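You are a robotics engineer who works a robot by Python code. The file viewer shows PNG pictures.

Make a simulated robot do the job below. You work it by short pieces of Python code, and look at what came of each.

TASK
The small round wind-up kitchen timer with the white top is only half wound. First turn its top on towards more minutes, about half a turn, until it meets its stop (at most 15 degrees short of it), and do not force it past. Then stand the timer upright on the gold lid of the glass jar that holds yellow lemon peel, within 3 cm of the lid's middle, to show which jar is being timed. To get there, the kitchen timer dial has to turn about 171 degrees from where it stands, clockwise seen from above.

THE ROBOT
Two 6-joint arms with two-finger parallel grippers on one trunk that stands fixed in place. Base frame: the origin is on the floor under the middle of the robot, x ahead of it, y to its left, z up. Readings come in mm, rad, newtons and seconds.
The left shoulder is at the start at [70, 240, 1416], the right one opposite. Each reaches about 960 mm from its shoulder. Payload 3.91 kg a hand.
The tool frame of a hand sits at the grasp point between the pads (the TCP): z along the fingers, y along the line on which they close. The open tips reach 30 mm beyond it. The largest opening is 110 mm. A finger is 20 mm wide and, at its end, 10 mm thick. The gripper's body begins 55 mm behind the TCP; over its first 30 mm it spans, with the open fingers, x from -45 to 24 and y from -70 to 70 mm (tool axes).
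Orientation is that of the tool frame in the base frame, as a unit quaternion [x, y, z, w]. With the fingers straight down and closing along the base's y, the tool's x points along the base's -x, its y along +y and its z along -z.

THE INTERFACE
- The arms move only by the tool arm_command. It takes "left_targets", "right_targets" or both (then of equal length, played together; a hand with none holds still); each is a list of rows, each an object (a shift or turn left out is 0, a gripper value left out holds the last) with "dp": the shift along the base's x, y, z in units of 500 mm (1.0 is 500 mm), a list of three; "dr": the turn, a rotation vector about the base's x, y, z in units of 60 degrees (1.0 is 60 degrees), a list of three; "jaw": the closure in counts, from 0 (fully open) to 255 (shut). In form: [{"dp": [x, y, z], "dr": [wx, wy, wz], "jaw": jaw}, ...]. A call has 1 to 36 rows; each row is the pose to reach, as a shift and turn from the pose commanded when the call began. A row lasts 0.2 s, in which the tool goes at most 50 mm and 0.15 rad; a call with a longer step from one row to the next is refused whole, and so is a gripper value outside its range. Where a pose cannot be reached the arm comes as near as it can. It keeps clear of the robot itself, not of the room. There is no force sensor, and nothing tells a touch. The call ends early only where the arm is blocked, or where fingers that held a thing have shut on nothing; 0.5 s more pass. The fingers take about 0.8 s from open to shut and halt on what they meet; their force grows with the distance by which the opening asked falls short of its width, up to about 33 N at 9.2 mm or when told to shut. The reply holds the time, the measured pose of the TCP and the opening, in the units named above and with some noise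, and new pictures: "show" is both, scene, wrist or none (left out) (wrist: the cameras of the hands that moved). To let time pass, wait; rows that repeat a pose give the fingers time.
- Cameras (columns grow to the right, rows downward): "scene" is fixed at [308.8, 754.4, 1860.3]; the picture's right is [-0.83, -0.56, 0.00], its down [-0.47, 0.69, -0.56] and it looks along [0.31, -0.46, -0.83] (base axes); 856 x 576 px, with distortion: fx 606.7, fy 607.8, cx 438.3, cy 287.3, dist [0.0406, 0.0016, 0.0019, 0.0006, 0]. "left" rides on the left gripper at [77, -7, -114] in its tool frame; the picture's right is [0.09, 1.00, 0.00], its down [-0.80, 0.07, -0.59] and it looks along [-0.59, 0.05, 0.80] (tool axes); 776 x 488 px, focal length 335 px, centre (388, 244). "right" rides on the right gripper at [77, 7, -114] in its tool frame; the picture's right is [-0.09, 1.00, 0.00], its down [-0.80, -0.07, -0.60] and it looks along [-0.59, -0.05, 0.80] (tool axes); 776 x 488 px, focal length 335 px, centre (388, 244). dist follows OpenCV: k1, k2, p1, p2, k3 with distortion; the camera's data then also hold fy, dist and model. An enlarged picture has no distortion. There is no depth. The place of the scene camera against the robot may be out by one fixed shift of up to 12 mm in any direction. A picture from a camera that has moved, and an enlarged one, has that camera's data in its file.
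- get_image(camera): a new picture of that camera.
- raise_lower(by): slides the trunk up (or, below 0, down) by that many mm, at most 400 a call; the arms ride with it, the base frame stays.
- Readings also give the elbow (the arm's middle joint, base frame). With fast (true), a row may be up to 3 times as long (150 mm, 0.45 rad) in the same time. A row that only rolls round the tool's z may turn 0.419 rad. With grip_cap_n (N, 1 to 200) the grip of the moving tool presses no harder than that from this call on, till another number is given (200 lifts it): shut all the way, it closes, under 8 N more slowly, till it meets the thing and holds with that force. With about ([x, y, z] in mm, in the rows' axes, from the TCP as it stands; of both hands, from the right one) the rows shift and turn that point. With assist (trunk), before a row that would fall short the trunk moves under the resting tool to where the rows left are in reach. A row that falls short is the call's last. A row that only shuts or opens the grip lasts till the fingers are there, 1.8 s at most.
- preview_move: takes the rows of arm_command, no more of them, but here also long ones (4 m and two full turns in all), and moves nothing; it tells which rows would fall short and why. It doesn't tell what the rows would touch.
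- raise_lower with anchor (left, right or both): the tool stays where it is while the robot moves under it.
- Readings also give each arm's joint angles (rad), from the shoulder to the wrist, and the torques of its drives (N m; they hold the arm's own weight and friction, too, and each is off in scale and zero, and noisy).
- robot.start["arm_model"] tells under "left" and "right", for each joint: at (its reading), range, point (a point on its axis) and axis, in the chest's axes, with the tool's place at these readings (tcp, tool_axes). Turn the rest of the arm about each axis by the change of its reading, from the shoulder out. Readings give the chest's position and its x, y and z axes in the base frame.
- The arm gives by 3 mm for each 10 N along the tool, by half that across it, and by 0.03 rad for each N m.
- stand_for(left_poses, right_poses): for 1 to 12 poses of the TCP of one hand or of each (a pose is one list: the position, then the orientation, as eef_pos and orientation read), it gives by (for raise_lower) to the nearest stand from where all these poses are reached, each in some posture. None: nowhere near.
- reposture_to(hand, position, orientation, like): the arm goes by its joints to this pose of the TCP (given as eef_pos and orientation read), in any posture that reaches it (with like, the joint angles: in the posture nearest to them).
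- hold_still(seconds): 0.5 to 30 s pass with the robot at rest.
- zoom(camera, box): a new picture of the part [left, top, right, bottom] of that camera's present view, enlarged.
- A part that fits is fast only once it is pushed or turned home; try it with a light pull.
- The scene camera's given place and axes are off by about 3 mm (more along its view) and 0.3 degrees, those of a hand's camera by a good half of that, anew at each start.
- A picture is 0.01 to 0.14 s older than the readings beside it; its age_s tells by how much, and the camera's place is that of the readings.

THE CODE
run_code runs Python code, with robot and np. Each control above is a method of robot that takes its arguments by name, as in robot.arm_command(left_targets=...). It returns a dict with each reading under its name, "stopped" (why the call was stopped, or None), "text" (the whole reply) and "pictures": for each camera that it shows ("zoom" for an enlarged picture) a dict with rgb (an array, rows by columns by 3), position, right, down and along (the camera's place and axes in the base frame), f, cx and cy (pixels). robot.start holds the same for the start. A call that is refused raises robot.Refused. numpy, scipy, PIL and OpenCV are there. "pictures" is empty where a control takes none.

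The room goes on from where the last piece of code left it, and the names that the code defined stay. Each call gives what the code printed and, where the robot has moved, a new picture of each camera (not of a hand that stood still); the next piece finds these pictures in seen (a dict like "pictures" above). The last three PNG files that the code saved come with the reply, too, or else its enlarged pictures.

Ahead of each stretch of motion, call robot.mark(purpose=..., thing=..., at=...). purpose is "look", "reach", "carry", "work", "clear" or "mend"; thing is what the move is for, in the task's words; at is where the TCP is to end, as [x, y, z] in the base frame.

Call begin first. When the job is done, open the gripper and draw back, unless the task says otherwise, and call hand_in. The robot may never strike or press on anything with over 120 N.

Request:
begin()

```text
The code runs in /workdir/runs/start0.
clock: 0.0
left_eef_pos: [401.1, 437.0, 1308.6]
left_orientation: [0.001, 1.0, -0.001, -0.001]
left_finger_gap: 109.9
left_joint angles: [-0.024, 2.021, 0.0, 2.192, 1.93, -1.29, 0.578]
left_joint torques: [7.16, 25.09, 0.45, -2.45, 0.0, 0.07, -0.03]
left_elbow: [95.6, 608.0, 1592.7]
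right_eef_pos: [724.9, -239.2, 1102.5]
right_orientation: [0.0, 1.0, -0.001, 0.0]
right_finger_gap: 109.8
right_joint angles: [0.838, 0.0, 0.0, 1.182, 0.0, -2.016, 0.0]
right_joint torques: [26.45, -0.26, 1.28, 9.06, -0.14, -0.52, -0.21]
right_elbow: [387.1, -237.6, 1155.7]
trunk travel left (down, up): [-911.0, 29.0]
chest position: [3.0, 2.4, 1414.9]
chest axes: [[1.0, 0.0, -0.0029], [0.0, 1.0, -0.0013], [0.0029, 0.0013, 1.0]]
at 0 s; pictures: scene, right, left
```

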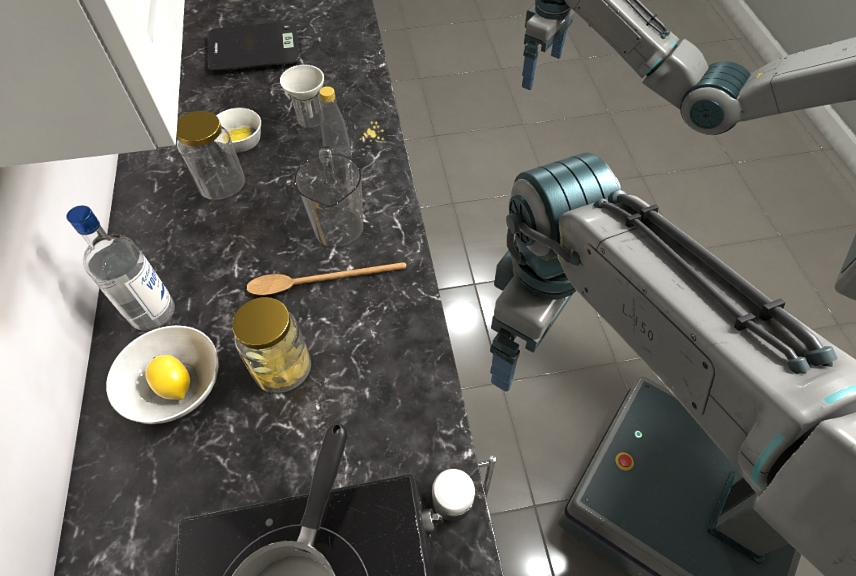

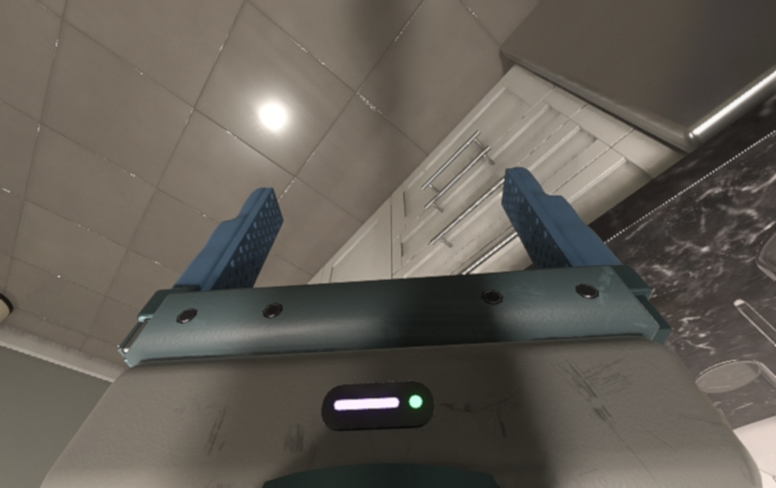

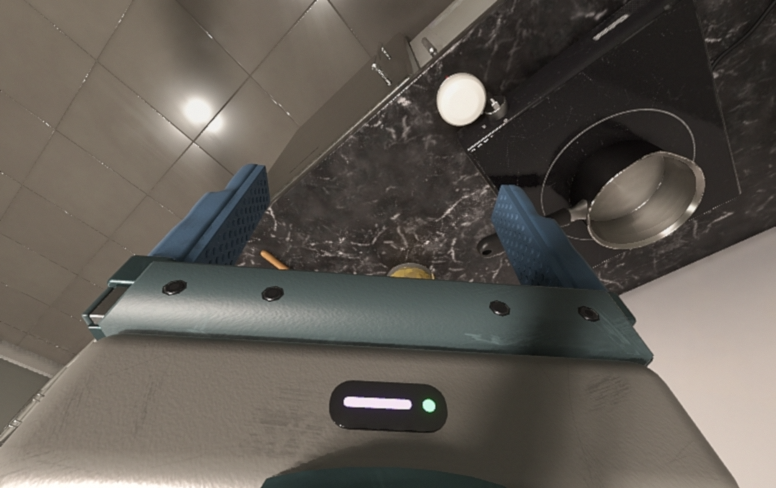

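```python
import json
print(robot.start.keys())
print(robot.start["arm_model"])
for k,v in robot.start["pictures"].items():
    print(k,{a:b for a,b in v.items() if a!='rgb'})
z1=robot.zoom(camera="scene",box=[400,440,520,560])
z2=robot.zoom(camera="left",box=[410,50,530,150])
z3=robot.zoom(camera="scene",box=[210,280,340,410])
for z in (z1,z2,z3):
    print({a:(b if a!='rgb' else b.shape) for a,b in z['pictures']['zoom'].items()})
```

```text
dict_keys(['stopped', 'text', 'clock', 'left_eef_pos', 'left_orientation', 'left_finger_gap', 'left_joint angles', 'left_joint torques', 'left_elbow', 'right_eef_pos', 'right_orientation', 'right_finger_gap', 'right_joint angles', 'right_joint torques', 'right_elbow', 'trunk travel left (down, up)', 'chest position', 'chest axes', 'pictures', 'arm_model'])
{'left': {'at': [-0.02513, 2.02127, 0.0, 2.19283, 1.93016, -1.28962, 0.57805], 'range': [[-1.15192, 2.96706], [-0.40143, 2.56563], [0.0, 0.0], [0.03491, 2.51327], [-2.86234, 2.86234], [-2.00713, 2.00713], [-3.00197, 3.00197]], 'point': [[65.8, 164.0, 1.1], [65.8, 238.2, 1.2], [67.0, 348.9, 54.9], [89.8, 607.1, 179.6], [194.6, 561.3, 155.1], [392.1, 433.0, 88.4], [392.4, 433.0, 33.4]], 'axis': [[0.0, -1.0, -0.0013], [0.9998, 0.0, -0.0222], [0.0, 0.0, 0.0], [-0.02, 0.4365, -0.8995], [-0.8069, 0.5242, 0.2723], [-0.5456, -0.838, -0.0035], [-0.0064, 0.0, 1.0]], 'slides': [False, False, False, False, False, False, False], 'tcp': [393.3, 433.0, -101.5], 'tool_axes': [[-1.0, -0.0008, -0.0064], [-0.0008, 1.0, 0.0], [0.0064, 0.0, -1.0]]}, 'right': {'at': [0.83811, 0.0007, 0.0, 1.18211, 0.00052, -2.01655, -0.00052], 'range': [[-1.15192, 2.96706], [-0.40143, 2.56563], [0.0, 0.0], [0.03491, 2.51327], [-2.86234, 2.86234], [-2.00713, 2.00713], [-3.00197, 3.00197]], 'point': [[65.8, -167.6, 0.7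], [65.8, -241.8, 0.6], [157.5, -241.8, -81.4], [384.8, -241.7, -257.9], [497.1, -241.8, -225.5], [717.3, -242.0, -118.5], [717.7, -241.9, -173.5]], 'axis': [[0.0, -1.0, -0.0013], [-0.6667, 0.0009, -0.7453], [0.0, 0.0, 0.0], [-0.0005, -1.0, -0.0008], [0.8994, -0.0008, 0.4371], [-0.0002, -1.0, -0.0013], [0.0066, 0.0013, -1.0]], 'slides': [False, False, False, False, False, False, False], 'tcp': [718.5, -241.8, -308.5], 'tool_axes': [[-1.0, -0.0002, -0.0066], [-0.0002, 1.0, 0.0013], [0.0066, 0.0013, -1.0]]}}
scene {'position': array([ 308.8,  754.4, 1860.3]), 'right': array([-0.8275, -0.5614,  0.    ]), 'down': array([-0.466 ,  0.6869, -0.5576]), 'along': array([ 0.313 , -0.4615, -0.8301]), 'f': 606.7, 'cx': 438.3, 'cy': 287.3, 'fy': 607.8, 'dist': array([0.0406, 0.0016, 0.0019, 0.0006, 0.    ]), 'model': 'radial', 'age_s': 0.14}
right {'position': array([ 646.9, -231.7, 1217.3]), 'right': array([ 8.750e-02,  9.961e-01, -9.000e-04]), 'down': array([ 0.8006, -0.0698,  0.5951]), 'along': array([ 0.5928, -0.0527, -0.8036]), 'f': 334.8, 'cx': 388.0, 'cy': 244.0, 'age_s': 0.136}
left {'position': array([ 324.3,  429.5, 1424.4]), 'right': array([-0.0899,  0.9959, -0.0031]), 'down': array([0.8007, 0.0741, 0.5944]), 'along': array([ 0.5923,  0.0511, -0.8041]), 'f': 334.8, 'cx': 388.0, 'cy': 244.0, 'age_s': 0.14}
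{'position': array([ 308.8,  754.4, 1860.3]), 'right': array([-0.8275, -0.5614,  0.    ]), 'down': array([-0.466 ,  0.6869, -0.5576]), 'along': array([ 0.313 , -0.4615, -0.8301]), 'f': 2965.8, 'cx': 322.5, 'cy': -741.7, 'age_s': 0.14, 'rgb': (575, 856, 3)}
{'position': array([ 324.3,  429.5, 1424.4]), 'right': array([-0.0899,  0.9959, -0.0031]), 'down': array([0.8007, 0.0741, 0.5944]), 'along': array([ 0.5923,  0.0511, -0.8041]), 'f': 1633.8, 'cx': -12.2, 'cy': 946.7, 'age_s': 0.14, 'rgb': (488, 776, 3)}
{'position': array([ 308.8,  754.4, 1860.3]), 'right': array([-0.8275, -0.5614,  0.    ]), 'down': array([-0.466 ,  0.6869, -0.5576]), 'along': array([ 0.313 , -0.4615, -0.8301]), 'f': 2695.5, 'cx': 1150.1, 'cy': 32.9, 'age_s': 0.14, 'rgb': (575, 856, 3)}
at 0 s; pictures: 002_zoom.png, 003_zoom.png, 004_zoom.png
```

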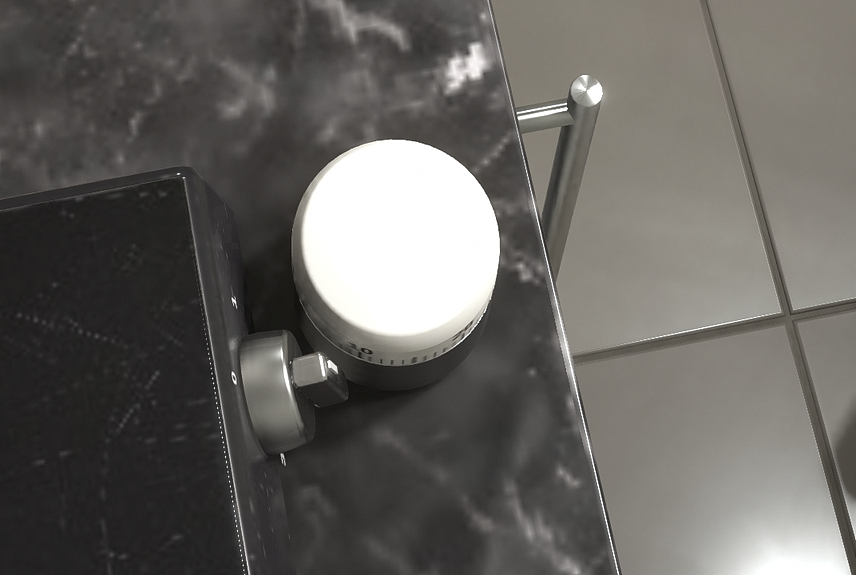

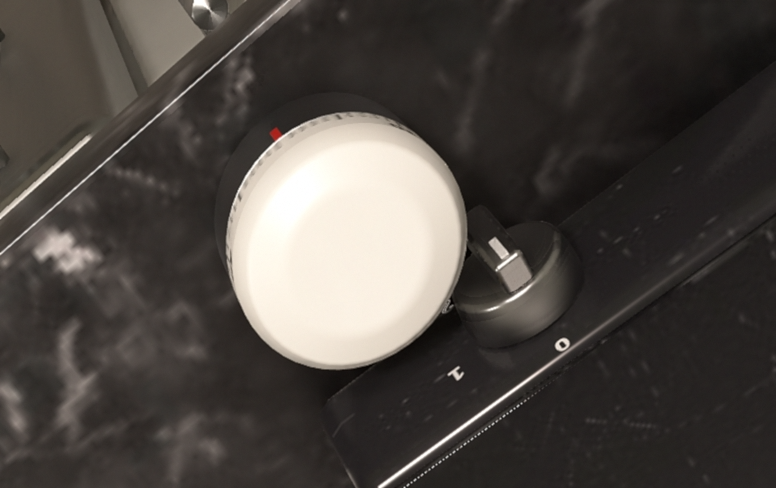

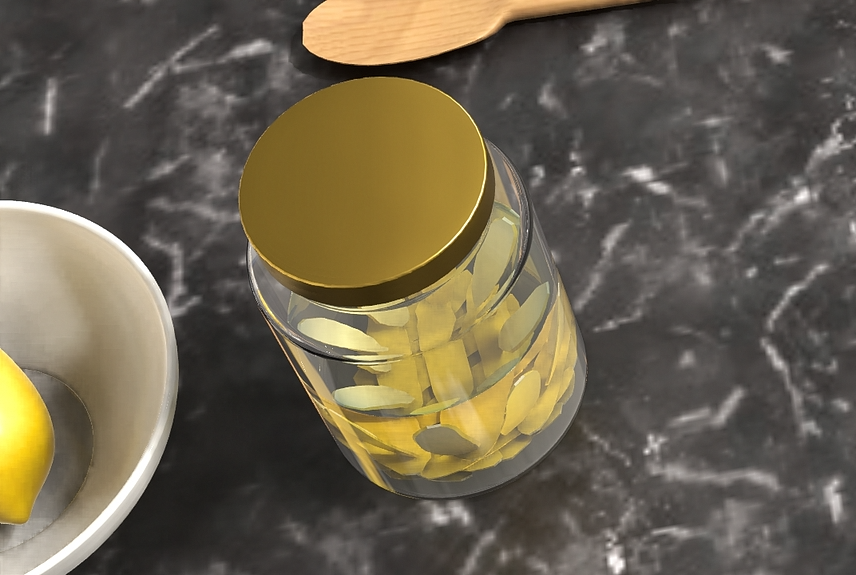

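```python
import cv2
from scipy.spatial.transform import Rotation as Rot
from PIL import Image
def ray(p,u,v):
    fx=p['f']; fy=p.get('fy',fx)
    if 'dist' in p and p['dist'] is not None and np.any(p['dist']):
        K=np.array([[fx,0,p['cx']],[0,fy,p['cy']],[0,0,1.]])
        x,y=cv2.undistortPoints(np.array([[[u,v]]],float),K,np.array(p['dist'],float))[0,0]
    else:
        x=(u-p['cx'])/fx; y=(v-p['cy'])/fy
    d=np.array(p['along'])+x*np.array(p['right'])+y*np.array(p['down'])
    return np.array(p['position'],float),d/np.linalg.norm(d)
def atz(p,u,v,z):
    o,d=ray(p,u,v); return o+d*(z-o[2])/d[2]
def proj(p,P):
    P=np.atleast_2d(P)-np.array(p['position'])
    x=P@np.array(p['right']);y=P@np.array(p['down']);z=P@np.array(p['along'])
    x=x/z;y=y/z
    if 'dist' in p and p['dist'] is not None:
        k1,k2,p1,p2,k3=p['dist'];r2=x*x+y*y;r=1+k1*r2+k2*r2*r2+k3*r2**3
        x,y=x*r+2*p1*x*y+p2*(r2+2*x*x),y*r+p1*(r2+2*y*y)+2*p2*x*y
    return np.c_[p['cx']+p['f']*x,p['cy']+p.get('fy',p['f'])*y]
def tri(*rs):
    A=np.zeros((3,3));b=np.zeros(3)
    for o,d in rs:
        M=np.eye(3)-np.outer(d,d);A+=M;b+=M@o
    P=np.linalg.solve(A,b)
    return P,[np.linalg.norm(np.cross(P-o,d)) for o,d in rs]
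np.set_printoptions(precision=3,suppress=True)
Z1=z1['pictures']['zoom'];Z2=z2['pictures']['zoom'];Z3=z3['pictures']['zoom']
S0=robot.start['pictures']['scene'];L0=robot.start['pictures']['left'];R0=robot.start['pictures']['right']
print('timer top',tri(ray(Z1,398,236),ray(Z2,352,254)))
print('0',tri(ray(Z1,234,379),ray(Z2,562,345)))
print('1',tri(ray(Z1,234,301),ray(Z2,456,373)))
print('knob mark',tri(ray(Z1,332,367),ray(Z2,498,247)))
print('handle end',tri(ray(Z1,586,91),ray(Z2,209,12)))
print('pan handle hole',tri(ray(S0,338,431),ray(L0,486,252)))
for z in (880,900,920):
    print(z,[atz(S0,*uv,z) for uv in [(374,0),(438,280),(502,575)]],[atz(L0,*uv,z) for uv in [(270,208),(410,83),(496,3)]])
Image.fromarray(S0['rgb']).resize((1712,1152),Image.LANCZOS).save('s.png')
```

```text
timer top (array([428.45 , 534.492, 963.774]), [np.float64(2.6677265522692943), np.float64(2.667726552269143)])
0 (array([445.191, 596.03 , 967.45 ]), [np.float64(2.2534231283379498), np.float64(2.2534231283378614)])
1 (array([460.615, 574.612, 949.361]), [np.float64(2.5504956599627002), np.float64(2.550495659962773)])
knob mark (array([424.68 , 575.137, 956.437]), [np.float64(2.617384031892701), np.float64(2.6173840318926556)])
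handle end (array([ 385.098,  481.414, 1013.289]), [np.float64(16.866161948334053), np.float64(16.866161948333996)])
pan handle hole (array([ 587.78 ,  584.032, 1069.142]), [np.float64(0.5790379703380266), np.float64(0.5790379703378823)])
880 [array([1376.574, -496.134,  880.   ]), array([688.593, 195.47 , 880.   ]), array([317.146, 576.02 , 880.   ])] [array([662.077, 236.166, 880.   ]), array([424.85 , 469.904, 880.   ]), array([318.529, 570.358, 880.   ])]
900 [array([1354.79 , -470.621,  900.   ]), array([680.844, 206.873, 900.   ]), array([316.975, 579.659, 900.   ])] [array([649.668, 243.269, 900.   ]), array([421.156, 468.42 , 900.   ]), array([318.741, 565.183, 900.   ])]
920 [array([1333.005, -445.107,  920.   ]), array([673.096, 218.277, 920.   ]), array([316.805, 583.298, 920.   ])] [array([637.259, 250.371, 920.   ]), array([417.462, 466.935, 920.   ]), array([318.953, 560.009, 920.   ])]
at 0 s; pictures: s.png
```

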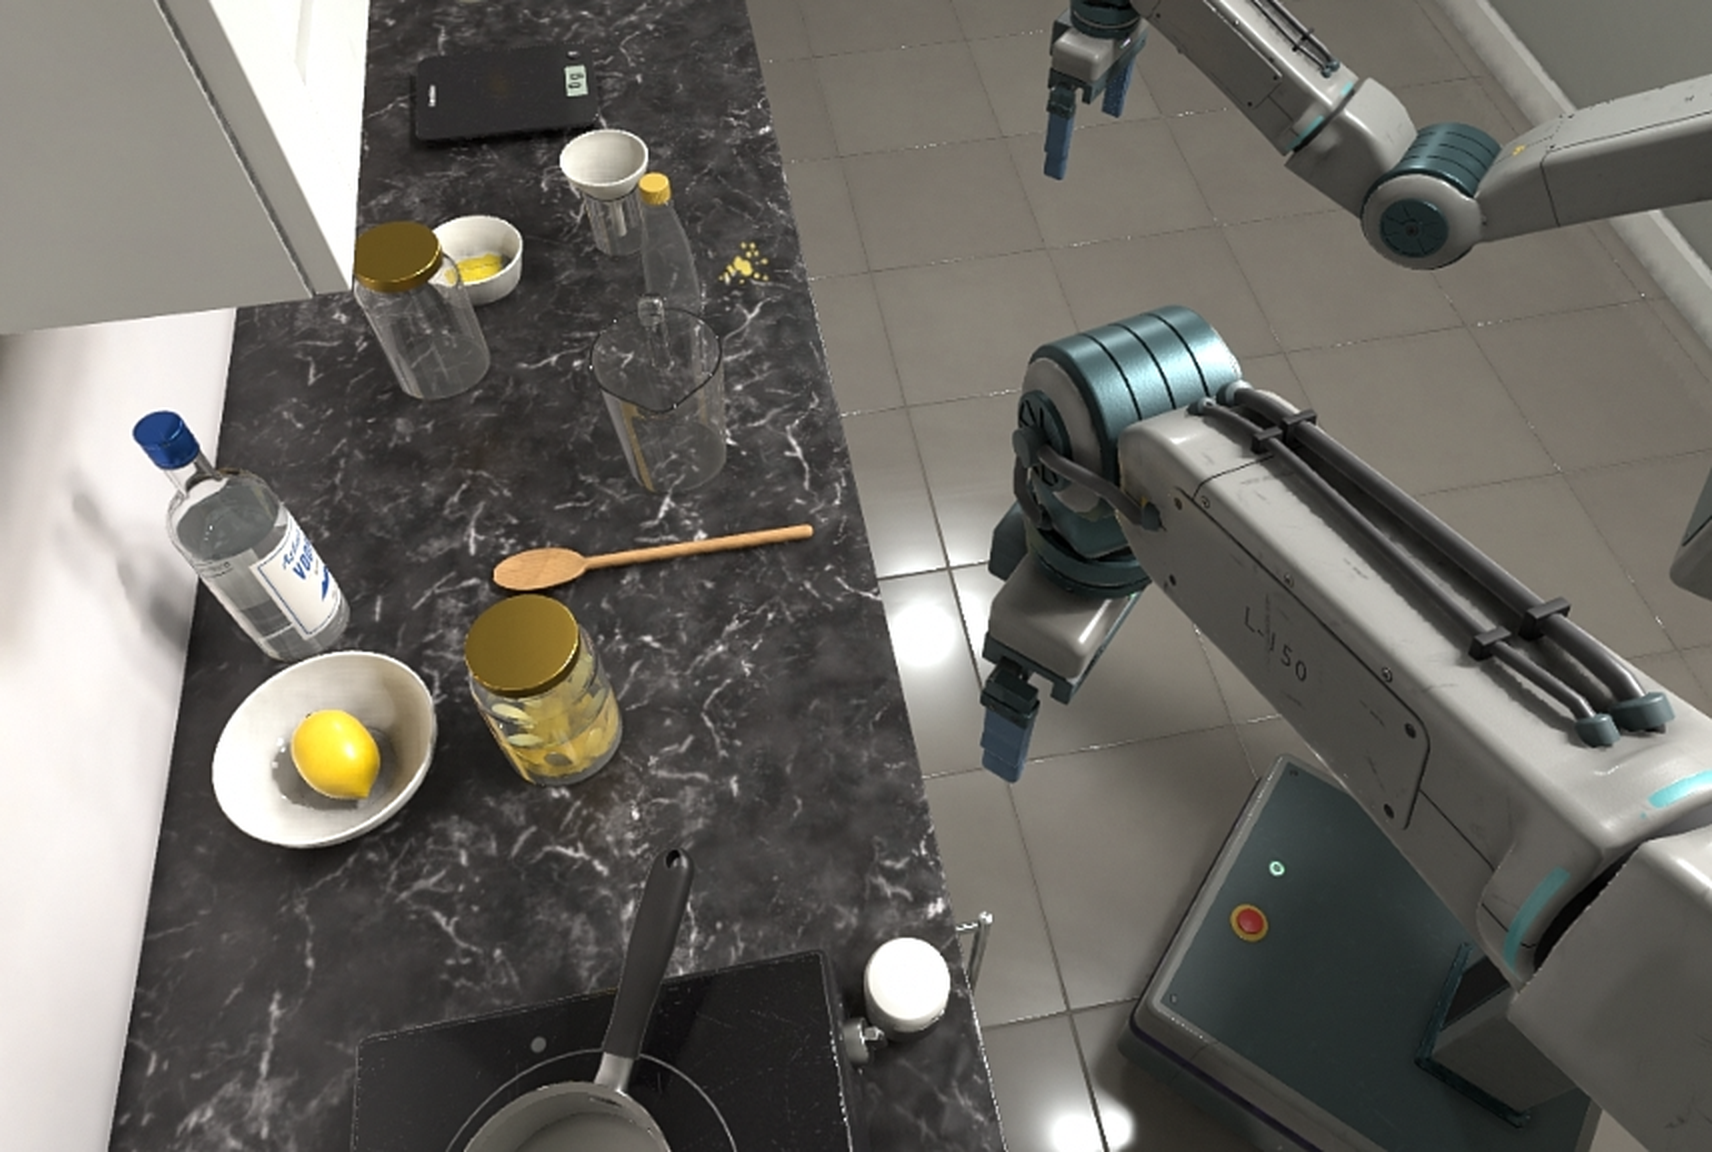

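```python
za=robot.zoom(camera="scene",box=[450,300,590,400])['pictures']['zoom']
zb=robot.zoom(camera="scene",box=[480,0,620,100])['pictures']['zoom']
def pose(r,h):
    return np.array(r[h+'_eef_pos'],float),Rot.from_quat(r[h+'_orientation'])
def draw(p,pts,name,col=(255,0,0),r=2):
    im=np.ascontiguousarray(p['rgb'].copy())
    for u,v in proj(p,np.array(pts)):
        if abs(u)<5000 and abs(v)<5000: cv2.circle(im,(int(round(u)),int(round(v))),r,col,-1)
    Image.fromarray(im).save(name)
for h,z,n in (('left',za,'a.png'),('right',zb,'b.png')):
    P,R=pose(robot.start,h)
    pts=[P+R.apply([x,s*y,30]) for x in(-10,10) for y in (55,65) for s in (-1,1)]
    draw(z,pts,n)
    print(proj(z,np.array(pts)))
P,R=pose(robot.start,'left')
draw(L0,[P+R.apply([x,s*y,30]) for x in(-10,10) for y in (55,65) for s in (-1,1)],'c.png',r=1)
```

```text
[[593.39   33.576]
 [302.875 458.111]
 [617.695  -1.941]
 [274.16  500.072]
 [684.363  82.566]
 [398.232 515.284]
 [708.282  46.393]
 [369.928 558.089]]
[[438.46  325.073]
 [287.254 488.513]
 [451.612 310.857]
 [272.884 504.046]
 [487.821 344.462]
 [337.891 509.553]
 [500.858 330.106]
 [323.639 525.246]]
at 0 s; pictures: a.png, b.png, c.png
```

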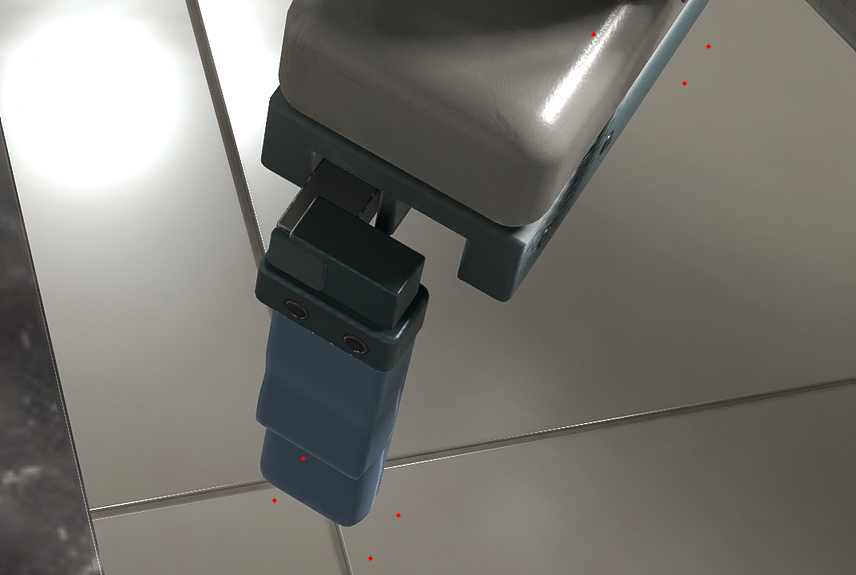

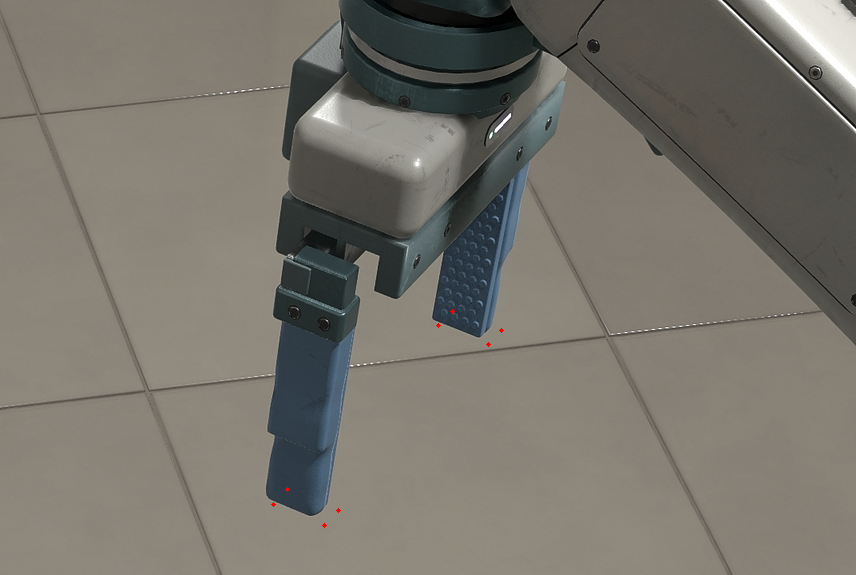

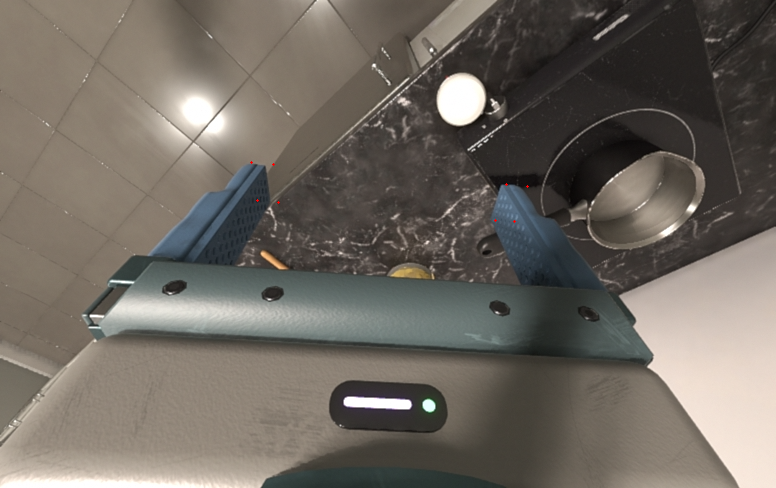

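```python
rl=robot.zoom(camera="left",box=[220,140,550,260]);zl=rl['pictures']['zoom']
rr=robot.zoom(camera="right",box=[220,140,550,260]);zr=rr['pictures']['zoom']
print(rl.keys())
for h,z,n,r in (('left',zl,'a.png',rl),('right',zr,'b.png',rr)):
    P,R=pose(r if h+'_eef_pos' in r else robot.start,h)
    pts=[P+R.apply([x,s*55,zz]) for x in(-10,10) for zz in (30,0) for s in (-1,1)]
    draw(z,pts,n,r=1)
    print(proj(z,np.array(pts)),z['f'],R.inv().apply(z['position']-P))
```

```text
dict_keys(['stopped', 'text', '2.35 times; it has an f, cx and cy of its own', 'pictures'])
[[135.641 249.015]
 [646.016 289.932]
 [ 91.408 331.492]
 [686.672 375.766]
 [125.039 159.786]
 [673.666 207.042]
 [ 74.805 233.273]
 [722.769 285.694]] 787.3 [  77.016   -7.885 -115.631]
[[145.318 295.763]
 [656.175 257.003]
 [104.697 382.503]
 [700.684 340.594]
 [118.178 213.079]
 [667.309 168.327]
 [ 69.189 292.709]
 [717.936 243.105]] 787.3 [  78.       7.27  -114.815]
at 0 s; pictures: a.png, b.png
```

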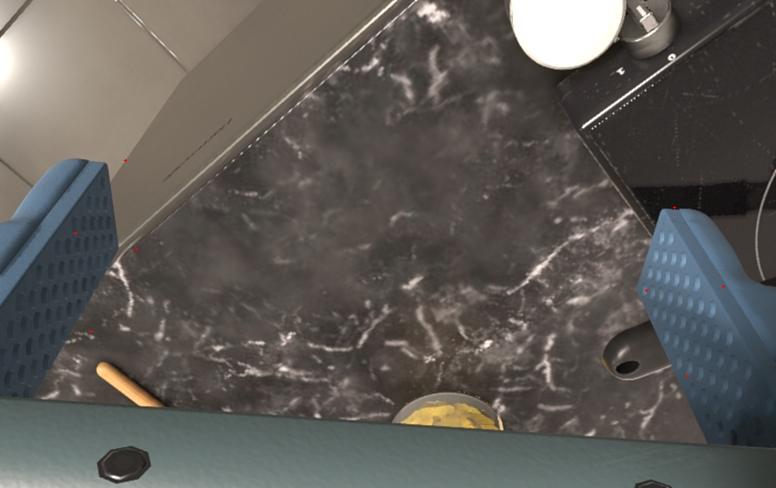

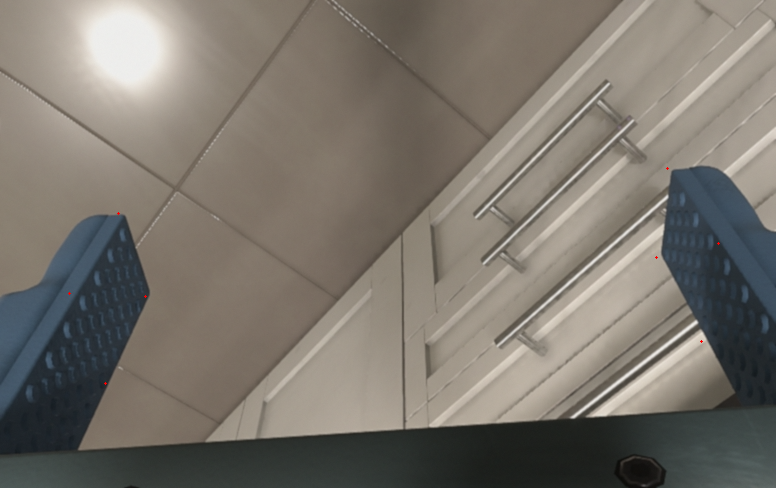

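```python
from scipy.optimize import least_squares
Pl,Rl=pose(robot.start,'left');Pr,Rr=pose(robot.start,'right')
def shifted(p,d):
    q=dict(p);q['position']=np.array(p['position'])+d;return q
def res(d):
    a=(proj(shifted(za,d),Pl+Rl.apply([0,65,30]))-proj(za,Pl+Rl.apply([0,65,30])))[0]-[-15,-24]
    b=(proj(shifted(zb,d),Pr+Rr.apply([0,0,30]))-proj(zb,Pr+Rr.apply([0,0,30])))[0]-[-6.5,-6]
    return np.r_[a/6,b/8,d/6]
dS=least_squares(res,np.zeros(3)).x;print(dS,res(dS))
cS=lambda p:shifted(p,dS)
cL=lambda p:shifted(p,2.6*np.array(p['right']))
for n,a,b in [('top',(398,236),(352,254)),('0',(234,379),(562,345)),('1',(234,301),(456,373)),('mark',(332,367),(498,247))]:
    print(n,tri(ray(cS(Z1),*a),ray(cL(Z2),*b)))
print('spoon end',tri(ray(cS(S0),405,265.5),ray(cL(zl),102,367)))
print('hole',tri(ray(cS(S0),337.5,429.5),ray(cL(zl),626,367)))
print('hob corner',tri(ray(cS(Z1),186,173),ray(cL(zl),582,129)))
AM=robot.start['arm_model']
def fk(h,q,rd=robot.start):
    m=AM[h];R=np.eye(3);t=np.zeros(3);pts=[]
    for i in range(7):
        ax=np.array(m['axis'][i]);p=np.array(m['point'][i]);pts.append(R@p+t)
        if np.linalg.norm(ax)<.5: continue
        Ri=Rot.from_rotvec(ax/np.linalg.norm(ax)*(q[i]-m['at'][i])).as_matrix()
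        t=R@(p-Ri@p)+t;R=R@Ri
    C=np.array(rd['chest axes']).T;c=np.array(rd['chest position'])
    return C@(R@np.array(m['tcp'])+t)+c,Rot.from_matrix(C@R@np.array(m['tool_axes']).T),np.array(pts)@C.T+c
def ik(h,P,R,q0,rd=robot.start):
    idx=[0,1,3,4,5,6];rg=np.array(AM[h]['range'])[idx]
    def f(x):
        q=np.zeros(7);q[idx]=x;p,r,_=fk(h,q,rd)
        return np.r_[p-P,300*(r*R.inv()).as_rotvec()]
    s=least_squares(f,np.clip(np.array(q0)[idx],rg[:,0]+1e-3,rg[:,1]-1e-3),bounds=(rg[:,0],rg[:,1]))
    q=np.zeros(7);q[idx]=s.x;return q,np.linalg.norm(s.fun)
DOWN=Rot.from_quat([0,1,0,0])
yawR=lambda a:Rot.from_euler('z',a,degrees=True)*DOWN
q=robot.start['left_joint angles']
for P,a in [((410,480,1200),25),((420,525,1080),50),((428,534,975),50),((428,534,975),-35),((428,534,975),-121),((500,480,1150),-121),((740,480,1150),-121)]:
    q,e=ik('left',np.array(P),yawR(a),q);print(P,a,q,round(e,1),fk('left',q)[2][3])
```

```text
[-4.384  2.339 -0.065] [ 0.128  0.208 -0.152 -0.256 -0.731  0.39  -0.011]
top (array([425.774, 536.897, 965.718]), [np.float64(0.6722022683720932), np.float64(0.6722022683718664)])
0 (array([442.512, 598.244, 969.116]), [np.float64(0.26810258356898153), np.float64(0.2681025835687627)])
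1 (array([457.819, 576.87 , 951.394]), [np.float64(0.5883233193191534), np.float64(0.5883233193190738)])
mark (array([422.088, 577.438, 957.999]), [np.float64(0.6058170780929791), np.float64(0.6058170780929921)])
spoon end (array([741.775, 226.102, 915.   ]), [np.float64(0.6056572907256406), np.float64(0.6056572907255865)])
hole (array([ 584.562,  585.586, 1072.842]), [np.float64(0.0701119228790139), np.float64(0.07011192287884992)])
hob corner (array([488.616, 557.617, 968.036]), [np.float64(0.4372367629909377), np.float64(0.43723676299083925)])
(410, 480, 1200) 25 [-0.197  1.744  0.     2.108  1.617 -1.313  0.985] 0.0 [ 102.291  644.482 1480.786]
(420, 525, 1080) 50 [-0.106  1.21   0.     1.925  1.195 -1.593  1.203] 0.0 [  73.335  624.082 1269.27 ]
(428, 534, 975) 50 [-0.08   0.925  0.     1.745  0.921 -1.596  1.011] 0.0 [  69.064  567.98  1167.984]
(428, 534, 975) -35 [-0.08   0.925  0.     1.745  0.921 -1.596 -0.472] 0.0 [  69.056  568.008 1168.021]
(428, 534, 975) -121 [-0.08   0.925  0.     1.745  0.921 -1.596 -1.973] 0.0 [  69.101  567.975 1167.977]
(500, 480, 1150) -121 [ 0.31   0.888  0.     1.871  1.001 -2.007 -1.844] 19.5 [ 166.825  558.635 1175.314]
(740, 480, 1150) -121 [ 1.031  0.372  0.     0.862  0.2   -1.917 -2.366] 0.0 [ 406.778  389.389 1236.363]
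at 0 s; pictures: none, as the robot has not moved
```

```python
CMD={'P':np.array([401.1,437.0,1308.6]),'yaw':0.0}
def smooth(n):
    t=np.arange(1,n+1)/n;return 3*t**2-2*t**3
def jaw_for(mm): return int(round(255*(1-mm/110)))
def mkrows(Ps,yaws,jaws=None):
    rows=[]
    for i,(P,a) in enumerate(zip(Ps,yaws)):
        r={'dp':((np.array(P)-CMD['P'])/500).tolist(),'dr':[0,0,float((a-CMD['yaw'])/60)]}
        if jaws is not None: r['jaw']=int(jaws if np.isscalar(jaws) else jaws[i])
        rows.append(r)
    return rows
def rep(r):
    P,R=pose(r,'left')
    print('t',r['clock'],'stop',r['stopped'],'P',P,'cmd',CMD,'zyx',(R*DOWN.inv()).as_euler('zyx',degrees=True),'gap',r['left_finger_gap'])
    print(' q',r['left_joint angles'],'tau',r['left_joint torques'],'chest',r['chest position'])
def go(Ps,yaws,jaws=None,**kw):
    r=robot.arm_command(left_targets=mkrows(Ps,yaws,jaws),**kw)
    CMD['P']=np.array(Ps[-1],float);CMD['yaw']=float(yaws[-1]);rep(r);return r
def line(P,yaw,n):
    s=smooth(n);return [CMD['P']+(np.array(P)-CMD['P'])*k for k in s],[CMD['yaw']+(yaw-CMD['yaw'])*k for k in s]
Ps,ys=line([420,527,1040],60,12)
pv=robot.preview_move(left_targets=mkrows(Ps,ys));print(pv['text'])
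```

```text
every row is in reach
at 0 s; pictures: scene
```

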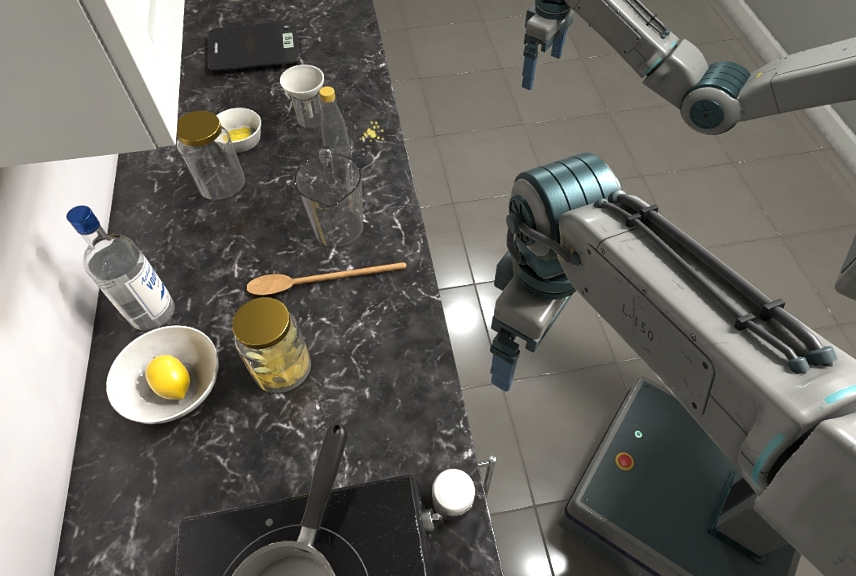

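```python
robot.mark(purpose="reach",thing="kitchen timer",at=[420,527,1040])
r1=go(Ps,ys,jaw_for(84),show="both")
L1=r1['pictures']['left']
u,v=proj(cL(L1),[426,537,940])[0];print(u,v)
Z4=robot.zoom(camera="left",box=[int(u-110),int(v-75),int(u+110),int(v+75)])['pictures']['zoom']
```

```text
t 3.9 stop None P [ 417.5  524.3 1042.1] cmd {'P': array([ 420.,  527., 1040.]), 'yaw': 60.0} zyx [59.902  0.    -0.   ] gap 84.0
 q [-0.82, 1.997, 0.0, 1.906, 1.604, -0.668, 1.555] tau [10.96, 19.08, 0.57, -0.59, 0.1, 0.22, 0.0] chest [3.1, 2.6, 1414.9]
379.67577715006956 163.31997616089777
at 4 s; pictures: scene, left, 012_zoom.png
```

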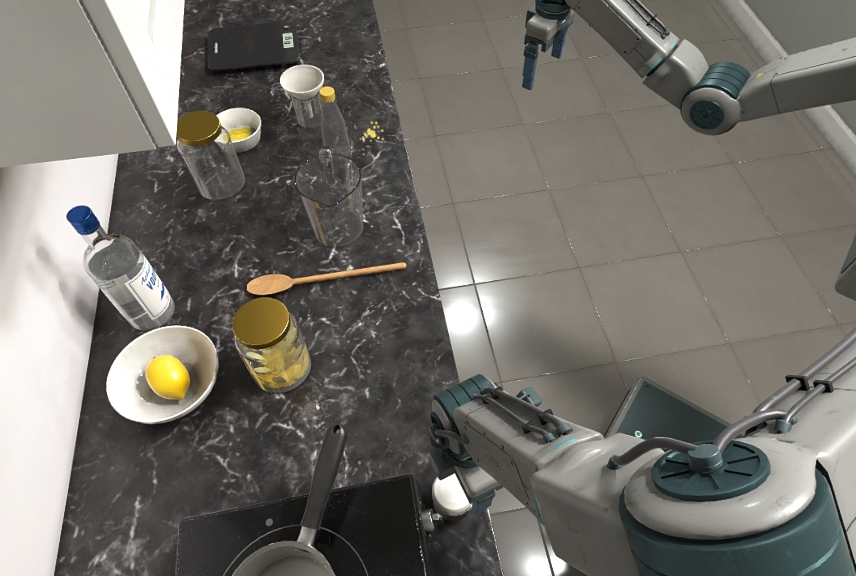

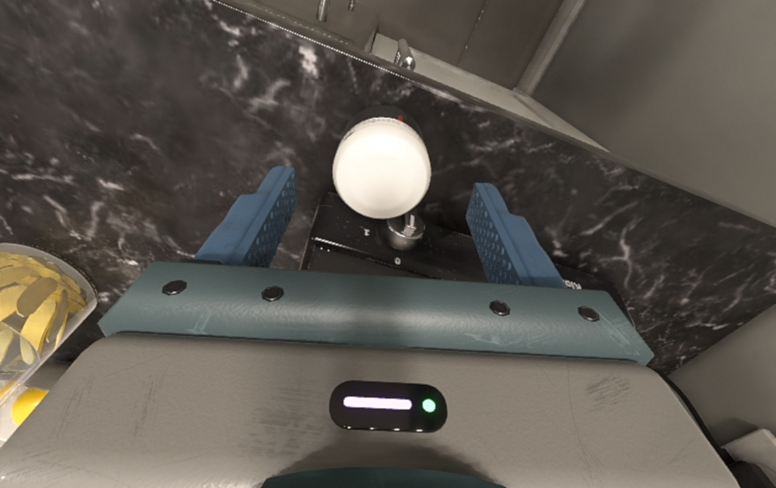

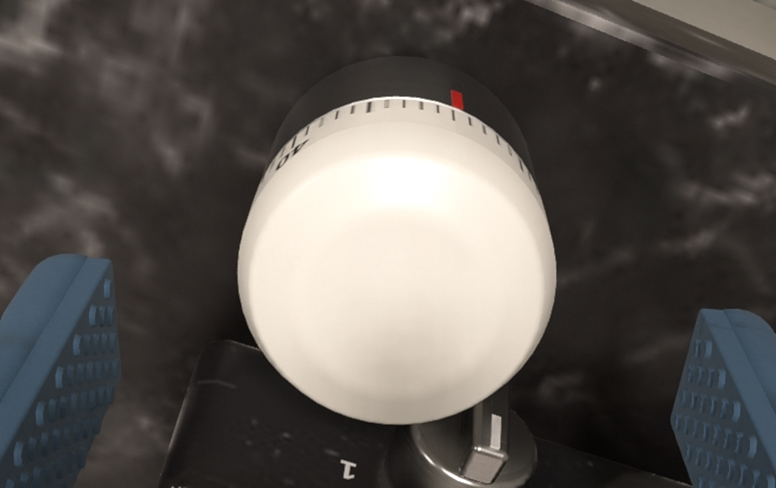

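```python
g=robot.get_image(camera="left");L1b=g['pictures']['left'];print(L1['position'],L1b['position'],Z4['position'])
q1=np.array(r1['left_joint angles']);print(fk('left',q1)[0],r1['left_elbow'])
q=q1
for P,a in [((426,537,975),60),((426,537,1060),60),((400,500,1080),60),((500,460,1060),30),((520,470,975),30),((575,425,975),30),((740,480,1120),-100)]:
    q,e=ik('left',np.array(P),yawR(a),q);print('B',P,a,q,round(e,1))
q=np.array([0,.9,0,1.7,.9,-1.6,1])
for P,a in [((426,537,1040),60),((426,537,975),60),((575,425,1040),30),((575,425,975),30),((740,480,1150),-100),((740,480,1120),-100)]:
    q,e=ik('left',np.array(P),yawR(a),q);print('A',P,a,q,round(e,1))
print('1',tri(ray(cS(Z1),234,301),ray(cL(Z2),456,373),ray(cL(Z4),348,469)))
print('kmark',tri(ray(cS(Z1),332,367),ray(cL(Z2),498,247),ray(cL(Z4),496,431)))
print('red',tri(ray(cL(Z2),274,130),ray(cL(Z4),457,92)))
Z5=robot.zoom(camera="left",box=[320,90,445,170])['pictures']['zoom']
Z6=robot.zoom(camera="left",box=[0,220,180,420])['pictures']['zoom']
```

```text
[ 384.6  455.1 1156.2] [ 384.6  455.1 1156.2] [ 384.6  455.1 1156.2]
[ 413.635  523.941 1045.161] [204.6, 609.8, 1519.3]
B (426, 537, 975) 60 [-1.135  2.205  0.     1.744  1.832 -0.36   1.451] 0.0
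B (426, 537, 1060) 60 [-0.78   1.994  0.     1.864  1.688 -0.711  1.463] 0.0
B (400, 500, 1080) 60 [-0.637  1.87   0.     2.021  1.512 -0.878  1.618] 0.0
B (500, 460, 1060) 30 [-0.99   2.459  0.     1.8    2.145 -0.425  0.879] 0.0
B (520, 470, 975) 30 [-1.152  2.498  0.     1.695  2.272 -0.306  0.765] 31.9
B (575, 425, 975) 30 [-1.152  2.566  0.     1.655  2.578 -0.283  0.528] 62.2
B (740, 480, 1120) -100 [-1.063  2.566  0.     1.259  2.862 -0.666 -2.062] 101.1
A (426, 537, 1040) 60 [-0.09   1.095  0.     1.84   1.088 -1.606  1.286] 0.0
A (426, 537, 975) 60 [-0.089  0.937  0.     1.744  0.932 -1.584  1.186] 0.0
A (575, 425, 1040) 30 [ 0.431  0.453  0.     1.587  0.459 -2.007  0.532] 3.5
A (575, 425, 975) 30 [ 0.38   0.414  0.     1.49   0.402 -1.876  0.49 ] 0.0
A (740, 480, 1150) -100 [ 1.031  0.372  0.     0.862  0.2   -1.917 -1.999] 0.0
A (740, 480, 1120) -100 [ 1.001  0.368  0.     0.835  0.204 -1.86  -2.   ] 0.0
1 (array([457.215, 577.025, 951.38 ]), [np.float64(1.2010291900853982), np.float64(0.061564246765279176), np.float64(1.2268207514904919)])
kmark (array([421.359, 577.503, 958.55 ]), [np.float64(1.251167973097143), np.float64(0.1696273717883143), np.float64(1.273213618643975)])
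red (array([401.083, 514.557, 940.679]), [np.float64(0.4731223065351084), np.float64(0.4731223065351045)])
at 4 s; pictures: 015_zoom.png, 016_zoom.png
```

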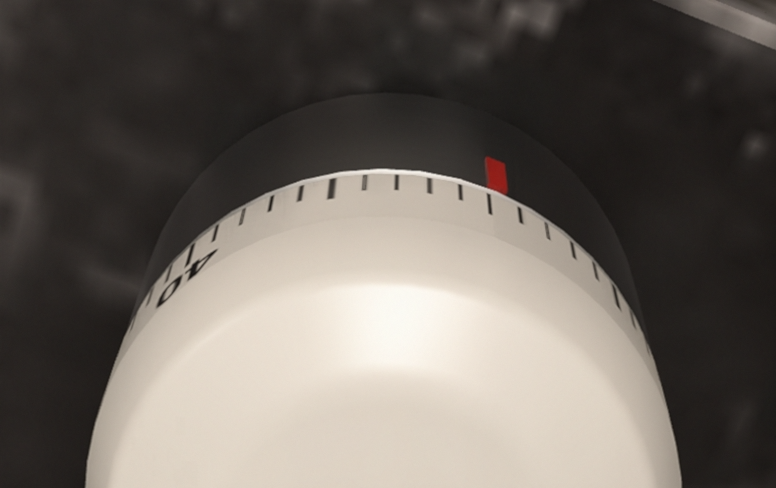

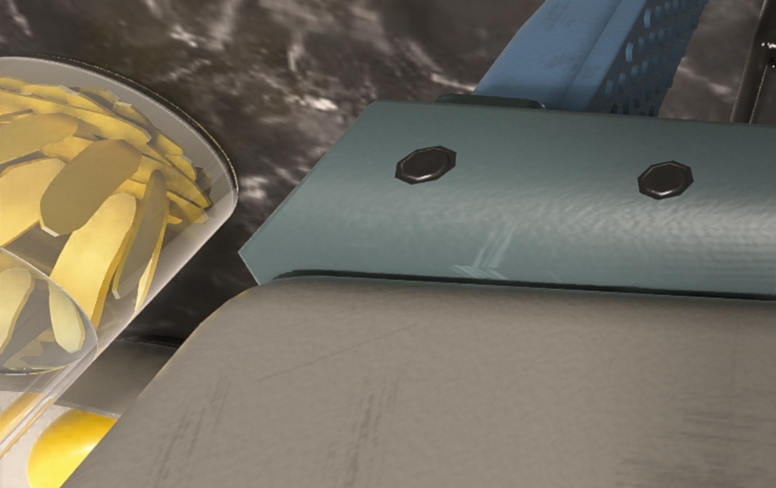

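```python
ticks5={40:(191,254),39:(216,233),38:(243,216),37:(271,203),36:(301,193),35:(332,188),34:(364,182),33:(397,182),32:(429,185),31:(460,192),30:(490,204),29:(521,215),28:(548,231),27:(574,250),26:(596,271),25:(616,295)}
for z in (945,):
    pts=np.array([atz(cL(Z5),*uv,z) for uv in ticks5.values()])
    f=least_squares(lambda x:np.hypot(pts[:,0]-x[0],pts[:,1]-x[1])-x[2],[426,537,31]);print(z,f.x,f.fun)
    print(dict(zip(ticks5,np.round(np.degrees(np.arctan2(pts[:,1]-f.x[1],pts[:,0]-f.x[0]))%360,1).tolist())))
def circ(c,r,z,n=90):
    t=np.linspace(0,2*np.pi,n,endpoint=False);return np.c_[c[0]+r*np.cos(t),c[1]+r*np.sin(t),np.full(n,z)]
def jpath(qa,qb):
    for s in np.linspace(0,1,11):
        p,r,pt=fk('left',qa+(qb-qa)*s);print(round(s,1),p,(r*DOWN.inv()).as_euler('zyx',degrees=True),pt[3])
qB,_=ik('left',np.array([420,527,1050]),yawR(60),q1)
qA,_=ik('left',np.array([575,425,1020]),yawR(40),[0.4,.45,0,1.6,.45,-1.9,.5]);print(qA,_)
jpath(qB,qA)
qA2,_=ik('left',np.array([420,527,1040]),yawR(60),[0,1.1,0,1.8,1.1,-1.6,1.3]);print(qA2)
jpath(q1,qA2)
Z7=robot.zoom(camera="scene",box=[410,470,500,540])['pictures']['zoom']
```

```text
945 [424.768 538.503  31.248] [-0.093  0.026  0.073  0.064  0.037 -0.16   0.06   0.034  0.053  0.
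 -0.22   0.043  0.029  0.059  0.022 -0.027]
{40: 284.6, 39: 278.2, 38: 272.1, 37: 266.3, 36: 260.4, 35: 254.5, 34: 248.5, 33: 242.3, 32: 236.4, 31: 230.5, 30: 224.5, 29: 218.3, 28: 212.4, 27: 206.2, 26: 200.3, 25: 194.2}
[ 0.416  0.439  0.     1.56   0.437 -1.977  0.693] 4.3652031845697296e-13
0.0 [ 420.  527. 1050.] [60.  0. -0.] [ 210.793  610.95  1521.297]
0.1 [ 422.854  563.353 1059.768] [57.91  -2.854  2.292] [ 158.152  633.955 1491.631]
0.2 [ 423.45   592.386 1061.676] [56.464 -5.028  4.413] [ 114.011  647.218 1448.912]
0.3 [ 424.53   612.314 1056.129] [55.462 -6.444  6.156] [  81.696  650.412 1396.122]
0.4 [ 428.719  621.585 1044.542] [54.644 -7.098  7.319] [  63.578  643.457 1337.051]
0.5 [ 438.204  619.011 1029.31 ] [53.727 -7.053  7.746] [  60.879  626.527 1275.996]
0.6 [ 454.394  603.889 1013.646] [52.444 -6.416  7.367] [  73.578  600.039 1217.427]
0.7 [ 477.644  576.1   1001.276] [50.569 -5.306  6.217] [ 100.414  564.65  1165.632]
0.8 [507.083 536.163 996.037] [47.933 -3.824  4.44 ] [ 138.983  521.237 1124.379]
0.9 [ 540.6    485.225 1001.397] [44.425 -2.041  2.267] [ 185.924  470.874 1096.619]
1.0 [ 575.  425. 1020.] [40. -0. -0.] [ 237.191  414.809 1084.256]
[-0.111  1.1    0.     1.875  1.089 -1.6    1.317]
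0.0 [ 413.635  523.941 1045.161] [59.92  -0.291  0.175] [ 206.335  613.954 1516.515]
0.1 [ 409.479  537.806 1051.152] [60.152 -0.603  0.926] [ 175.602  627.626 1501.021]
0.2 [ 405.39   548.818 1054.829] [60.387 -0.835  1.51 ] [ 147.192  638.187 1480.957]
0.3 [ 401.849  556.872 1056.386] [60.607 -0.986  1.923] [ 121.816  645.552 1456.773]
0.4 [ 399.289  561.889 1056.104] [60.791 -1.059  2.161] [ 100.104  649.662 1429.025]
0.5 [ 398.086  563.811 1054.344] [60.92  -1.057  2.222] [  82.586  650.484 1398.367]
0.6 [ 398.544  562.608 1051.537] [60.973 -0.982  2.108] [  69.683  648.011 1365.527]
0.7 [ 400.884  558.28  1048.165] [60.928 -0.837  1.82 ] [  61.694  642.263 1331.291]
0.8 [ 405.236  550.855 1044.752] [60.765 -0.624  1.366] [  58.786  633.286 1296.483]
0.9 [ 411.63   540.397 1041.846] [60.462 -0.345  0.755] [  60.992  621.153 1261.945]
1.0 [ 420.  527. 1040.] [60.  0. -0.] [  68.212  605.961 1228.51 ]
at 4 s; pictures: 017_zoom.png
```

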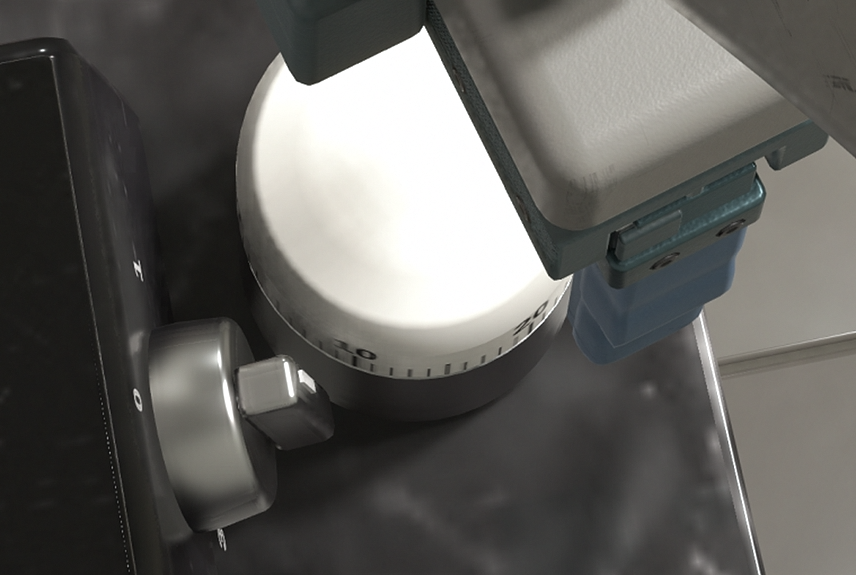

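```python
print('wall foot',atz(L1,518,80,0),atz(L1,565,2,0))
print('edge',atz(L1,215,2,908),atz(L1,610,152,908),atz(L1,775,224,908))
ticks7={10:(354,365),15:(447,369),20:(530,332),12:(392,372),13:(410,373),14:(429,372),16:(465,364),17:(483,358),18:(500,351)}
def f(x):
    out=[]
    for p,T,w in ((cL(Z5),ticks5,1/9),(cS(Z7),ticks7,1/5.5)):
        for m,uv in T.items():
            a=np.radians(x[4]+6*m)
            out+=list((proj(p,[x[0]+x[3]*np.cos(a),x[1]+x[3]*np.sin(a),x[2]])[0]-uv)*w)
    return out
s=least_squares(f,[425,538,945,31,44]);print(s.x,np.abs(s.fun).max())
c=s.x[:2]
pts=np.vstack([circ(c,s.x[3],z) for z in (910,920,930,940,950,960,970)])
draw(cL(Z4),pts,'a.png',r=1,col=(0,200,0));draw(cS(Z1),pts,'b.png',r=1,col=(0,200,0))
# counter height from marble texture, two hand-camera views and scene
def ortho(p,z,x0,x1,y0,y1,s=1.):
    X,Y=np.meshgrid(np.arange(x0,x1,s),np.arange(y1,y0,-s))
    uv=proj(p,np.c_[X.ravel(),Y.ravel(),np.full(X.size,z)]).astype(np.float32)
    return cv2.remap(p['rgb'],uv[:,0].reshape(X.shape),uv[:,1].reshape(X.shape),cv2.INTER_LINEAR)
def hp(a):
    a=a.mean(2);return cv2.GaussianBlur(a,(0,0),1.5)-cv2.GaussianBlur(a,(0,0),12)
for z in range(898,924,2):
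    A=[hp(ortho(p,z,520,640,390,490)) for p in (cL(L0),cL(L1),cS(S0))]
    print(z,[round(float(np.corrcoef(A[i].ravel(),A[j].ravel())[0,1]),2) for i,j in((0,1),(1,2),(0,2))])
```

```text
wall foot [102.17  822.182   0.   ] [-59.709 677.665   0.   ]
edge [479.765 413.901 908.   ] [270.783 614.418 908.   ] [142.738 746.985 908.   ]
[425.308 537.15  946.955  30.816  42.363] 0.918162110161524
898 [0.85, 0.61, 0.79]
900 [0.88, 0.72, 0.85]
902 [0.91, 0.79, 0.88]
904 [0.92, 0.79, 0.87]
906 [0.93, 0.73, 0.84]
908 [0.92, 0.62, 0.77]
910 [0.89, 0.49, 0.67]
912 [0.84, 0.35, 0.55]
914 [0.79, 0.24, 0.44]
916 [0.68, 0.17, 0.33]
918 [0.54, 0.11, 0.23]
920 [0.42, 0.07, 0.15]
922 [0.33, 0.06, 0.09]
at 4 s; pictures: a.png, b.png
```

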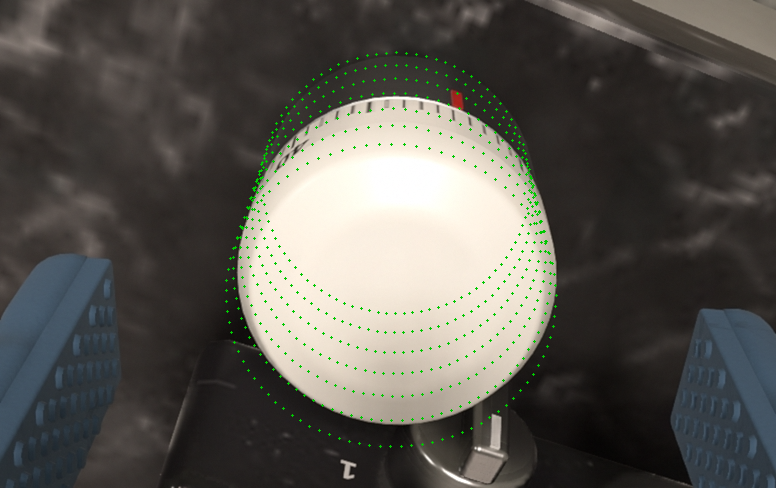

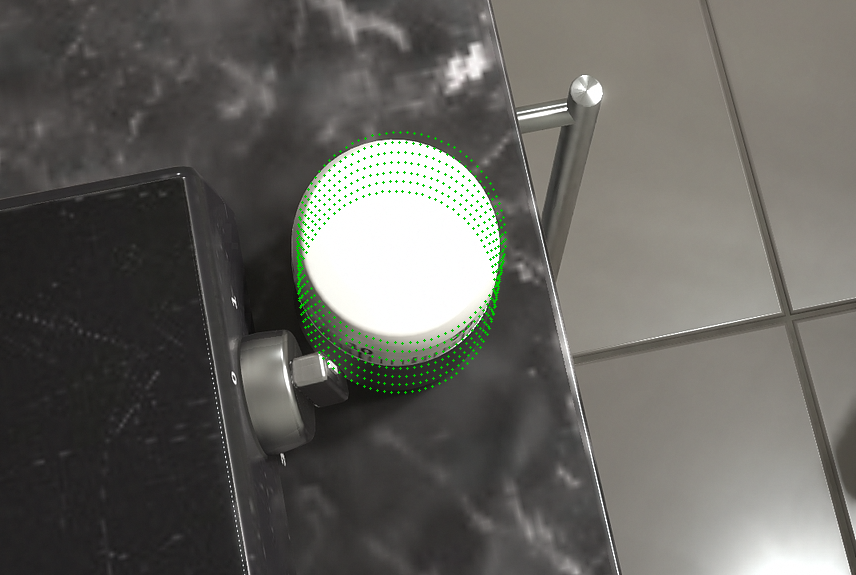

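```python
Z8=robot.zoom(camera="left",box=[440,0,776,240])['pictures']['zoom']
Z9=robot.zoom(camera="left",box=[560,200,776,488])['pictures']['zoom']
S1=r1['pictures']['scene']
E=np.array(r1['left_elbow'])
def axes(h,q):
    m=AM[h];R=np.eye(3);out=[]
    for i in range(7):
        ax=np.array(m['axis'][i]);out.append(R@ax)
        if np.linalg.norm(ax)>.5: R=R@Rot.from_rotvec(ax/np.linalg.norm(ax)*(q[i]-m['at'][i])).as_matrix()
    return np.array(out)
ax=axes('left',q1)[3];e1=np.cross(ax,[0,1,0]);e1/=np.linalg.norm(e1);e2=np.cross(ax,e1)
t=np.linspace(0,2*np.pi,120)
pts=np.vstack([E+h*ax+50*(np.outer(np.cos(t),e1)+np.outer(np.sin(t),e2)) for h in(-50,0,50)]+[E+h*ax for h in range(-80,1,10)])
print(ax);draw(cS(S1),pts,'a.png',r=1)
Image.fromarray(Z8['rgb']).save('b.png');Image.fromarray(Z9['rgb']).save('c.png')
```

```text
[-0.664  0.414 -0.623]
at 4 s; pictures: a.png, b.png, c.png
```

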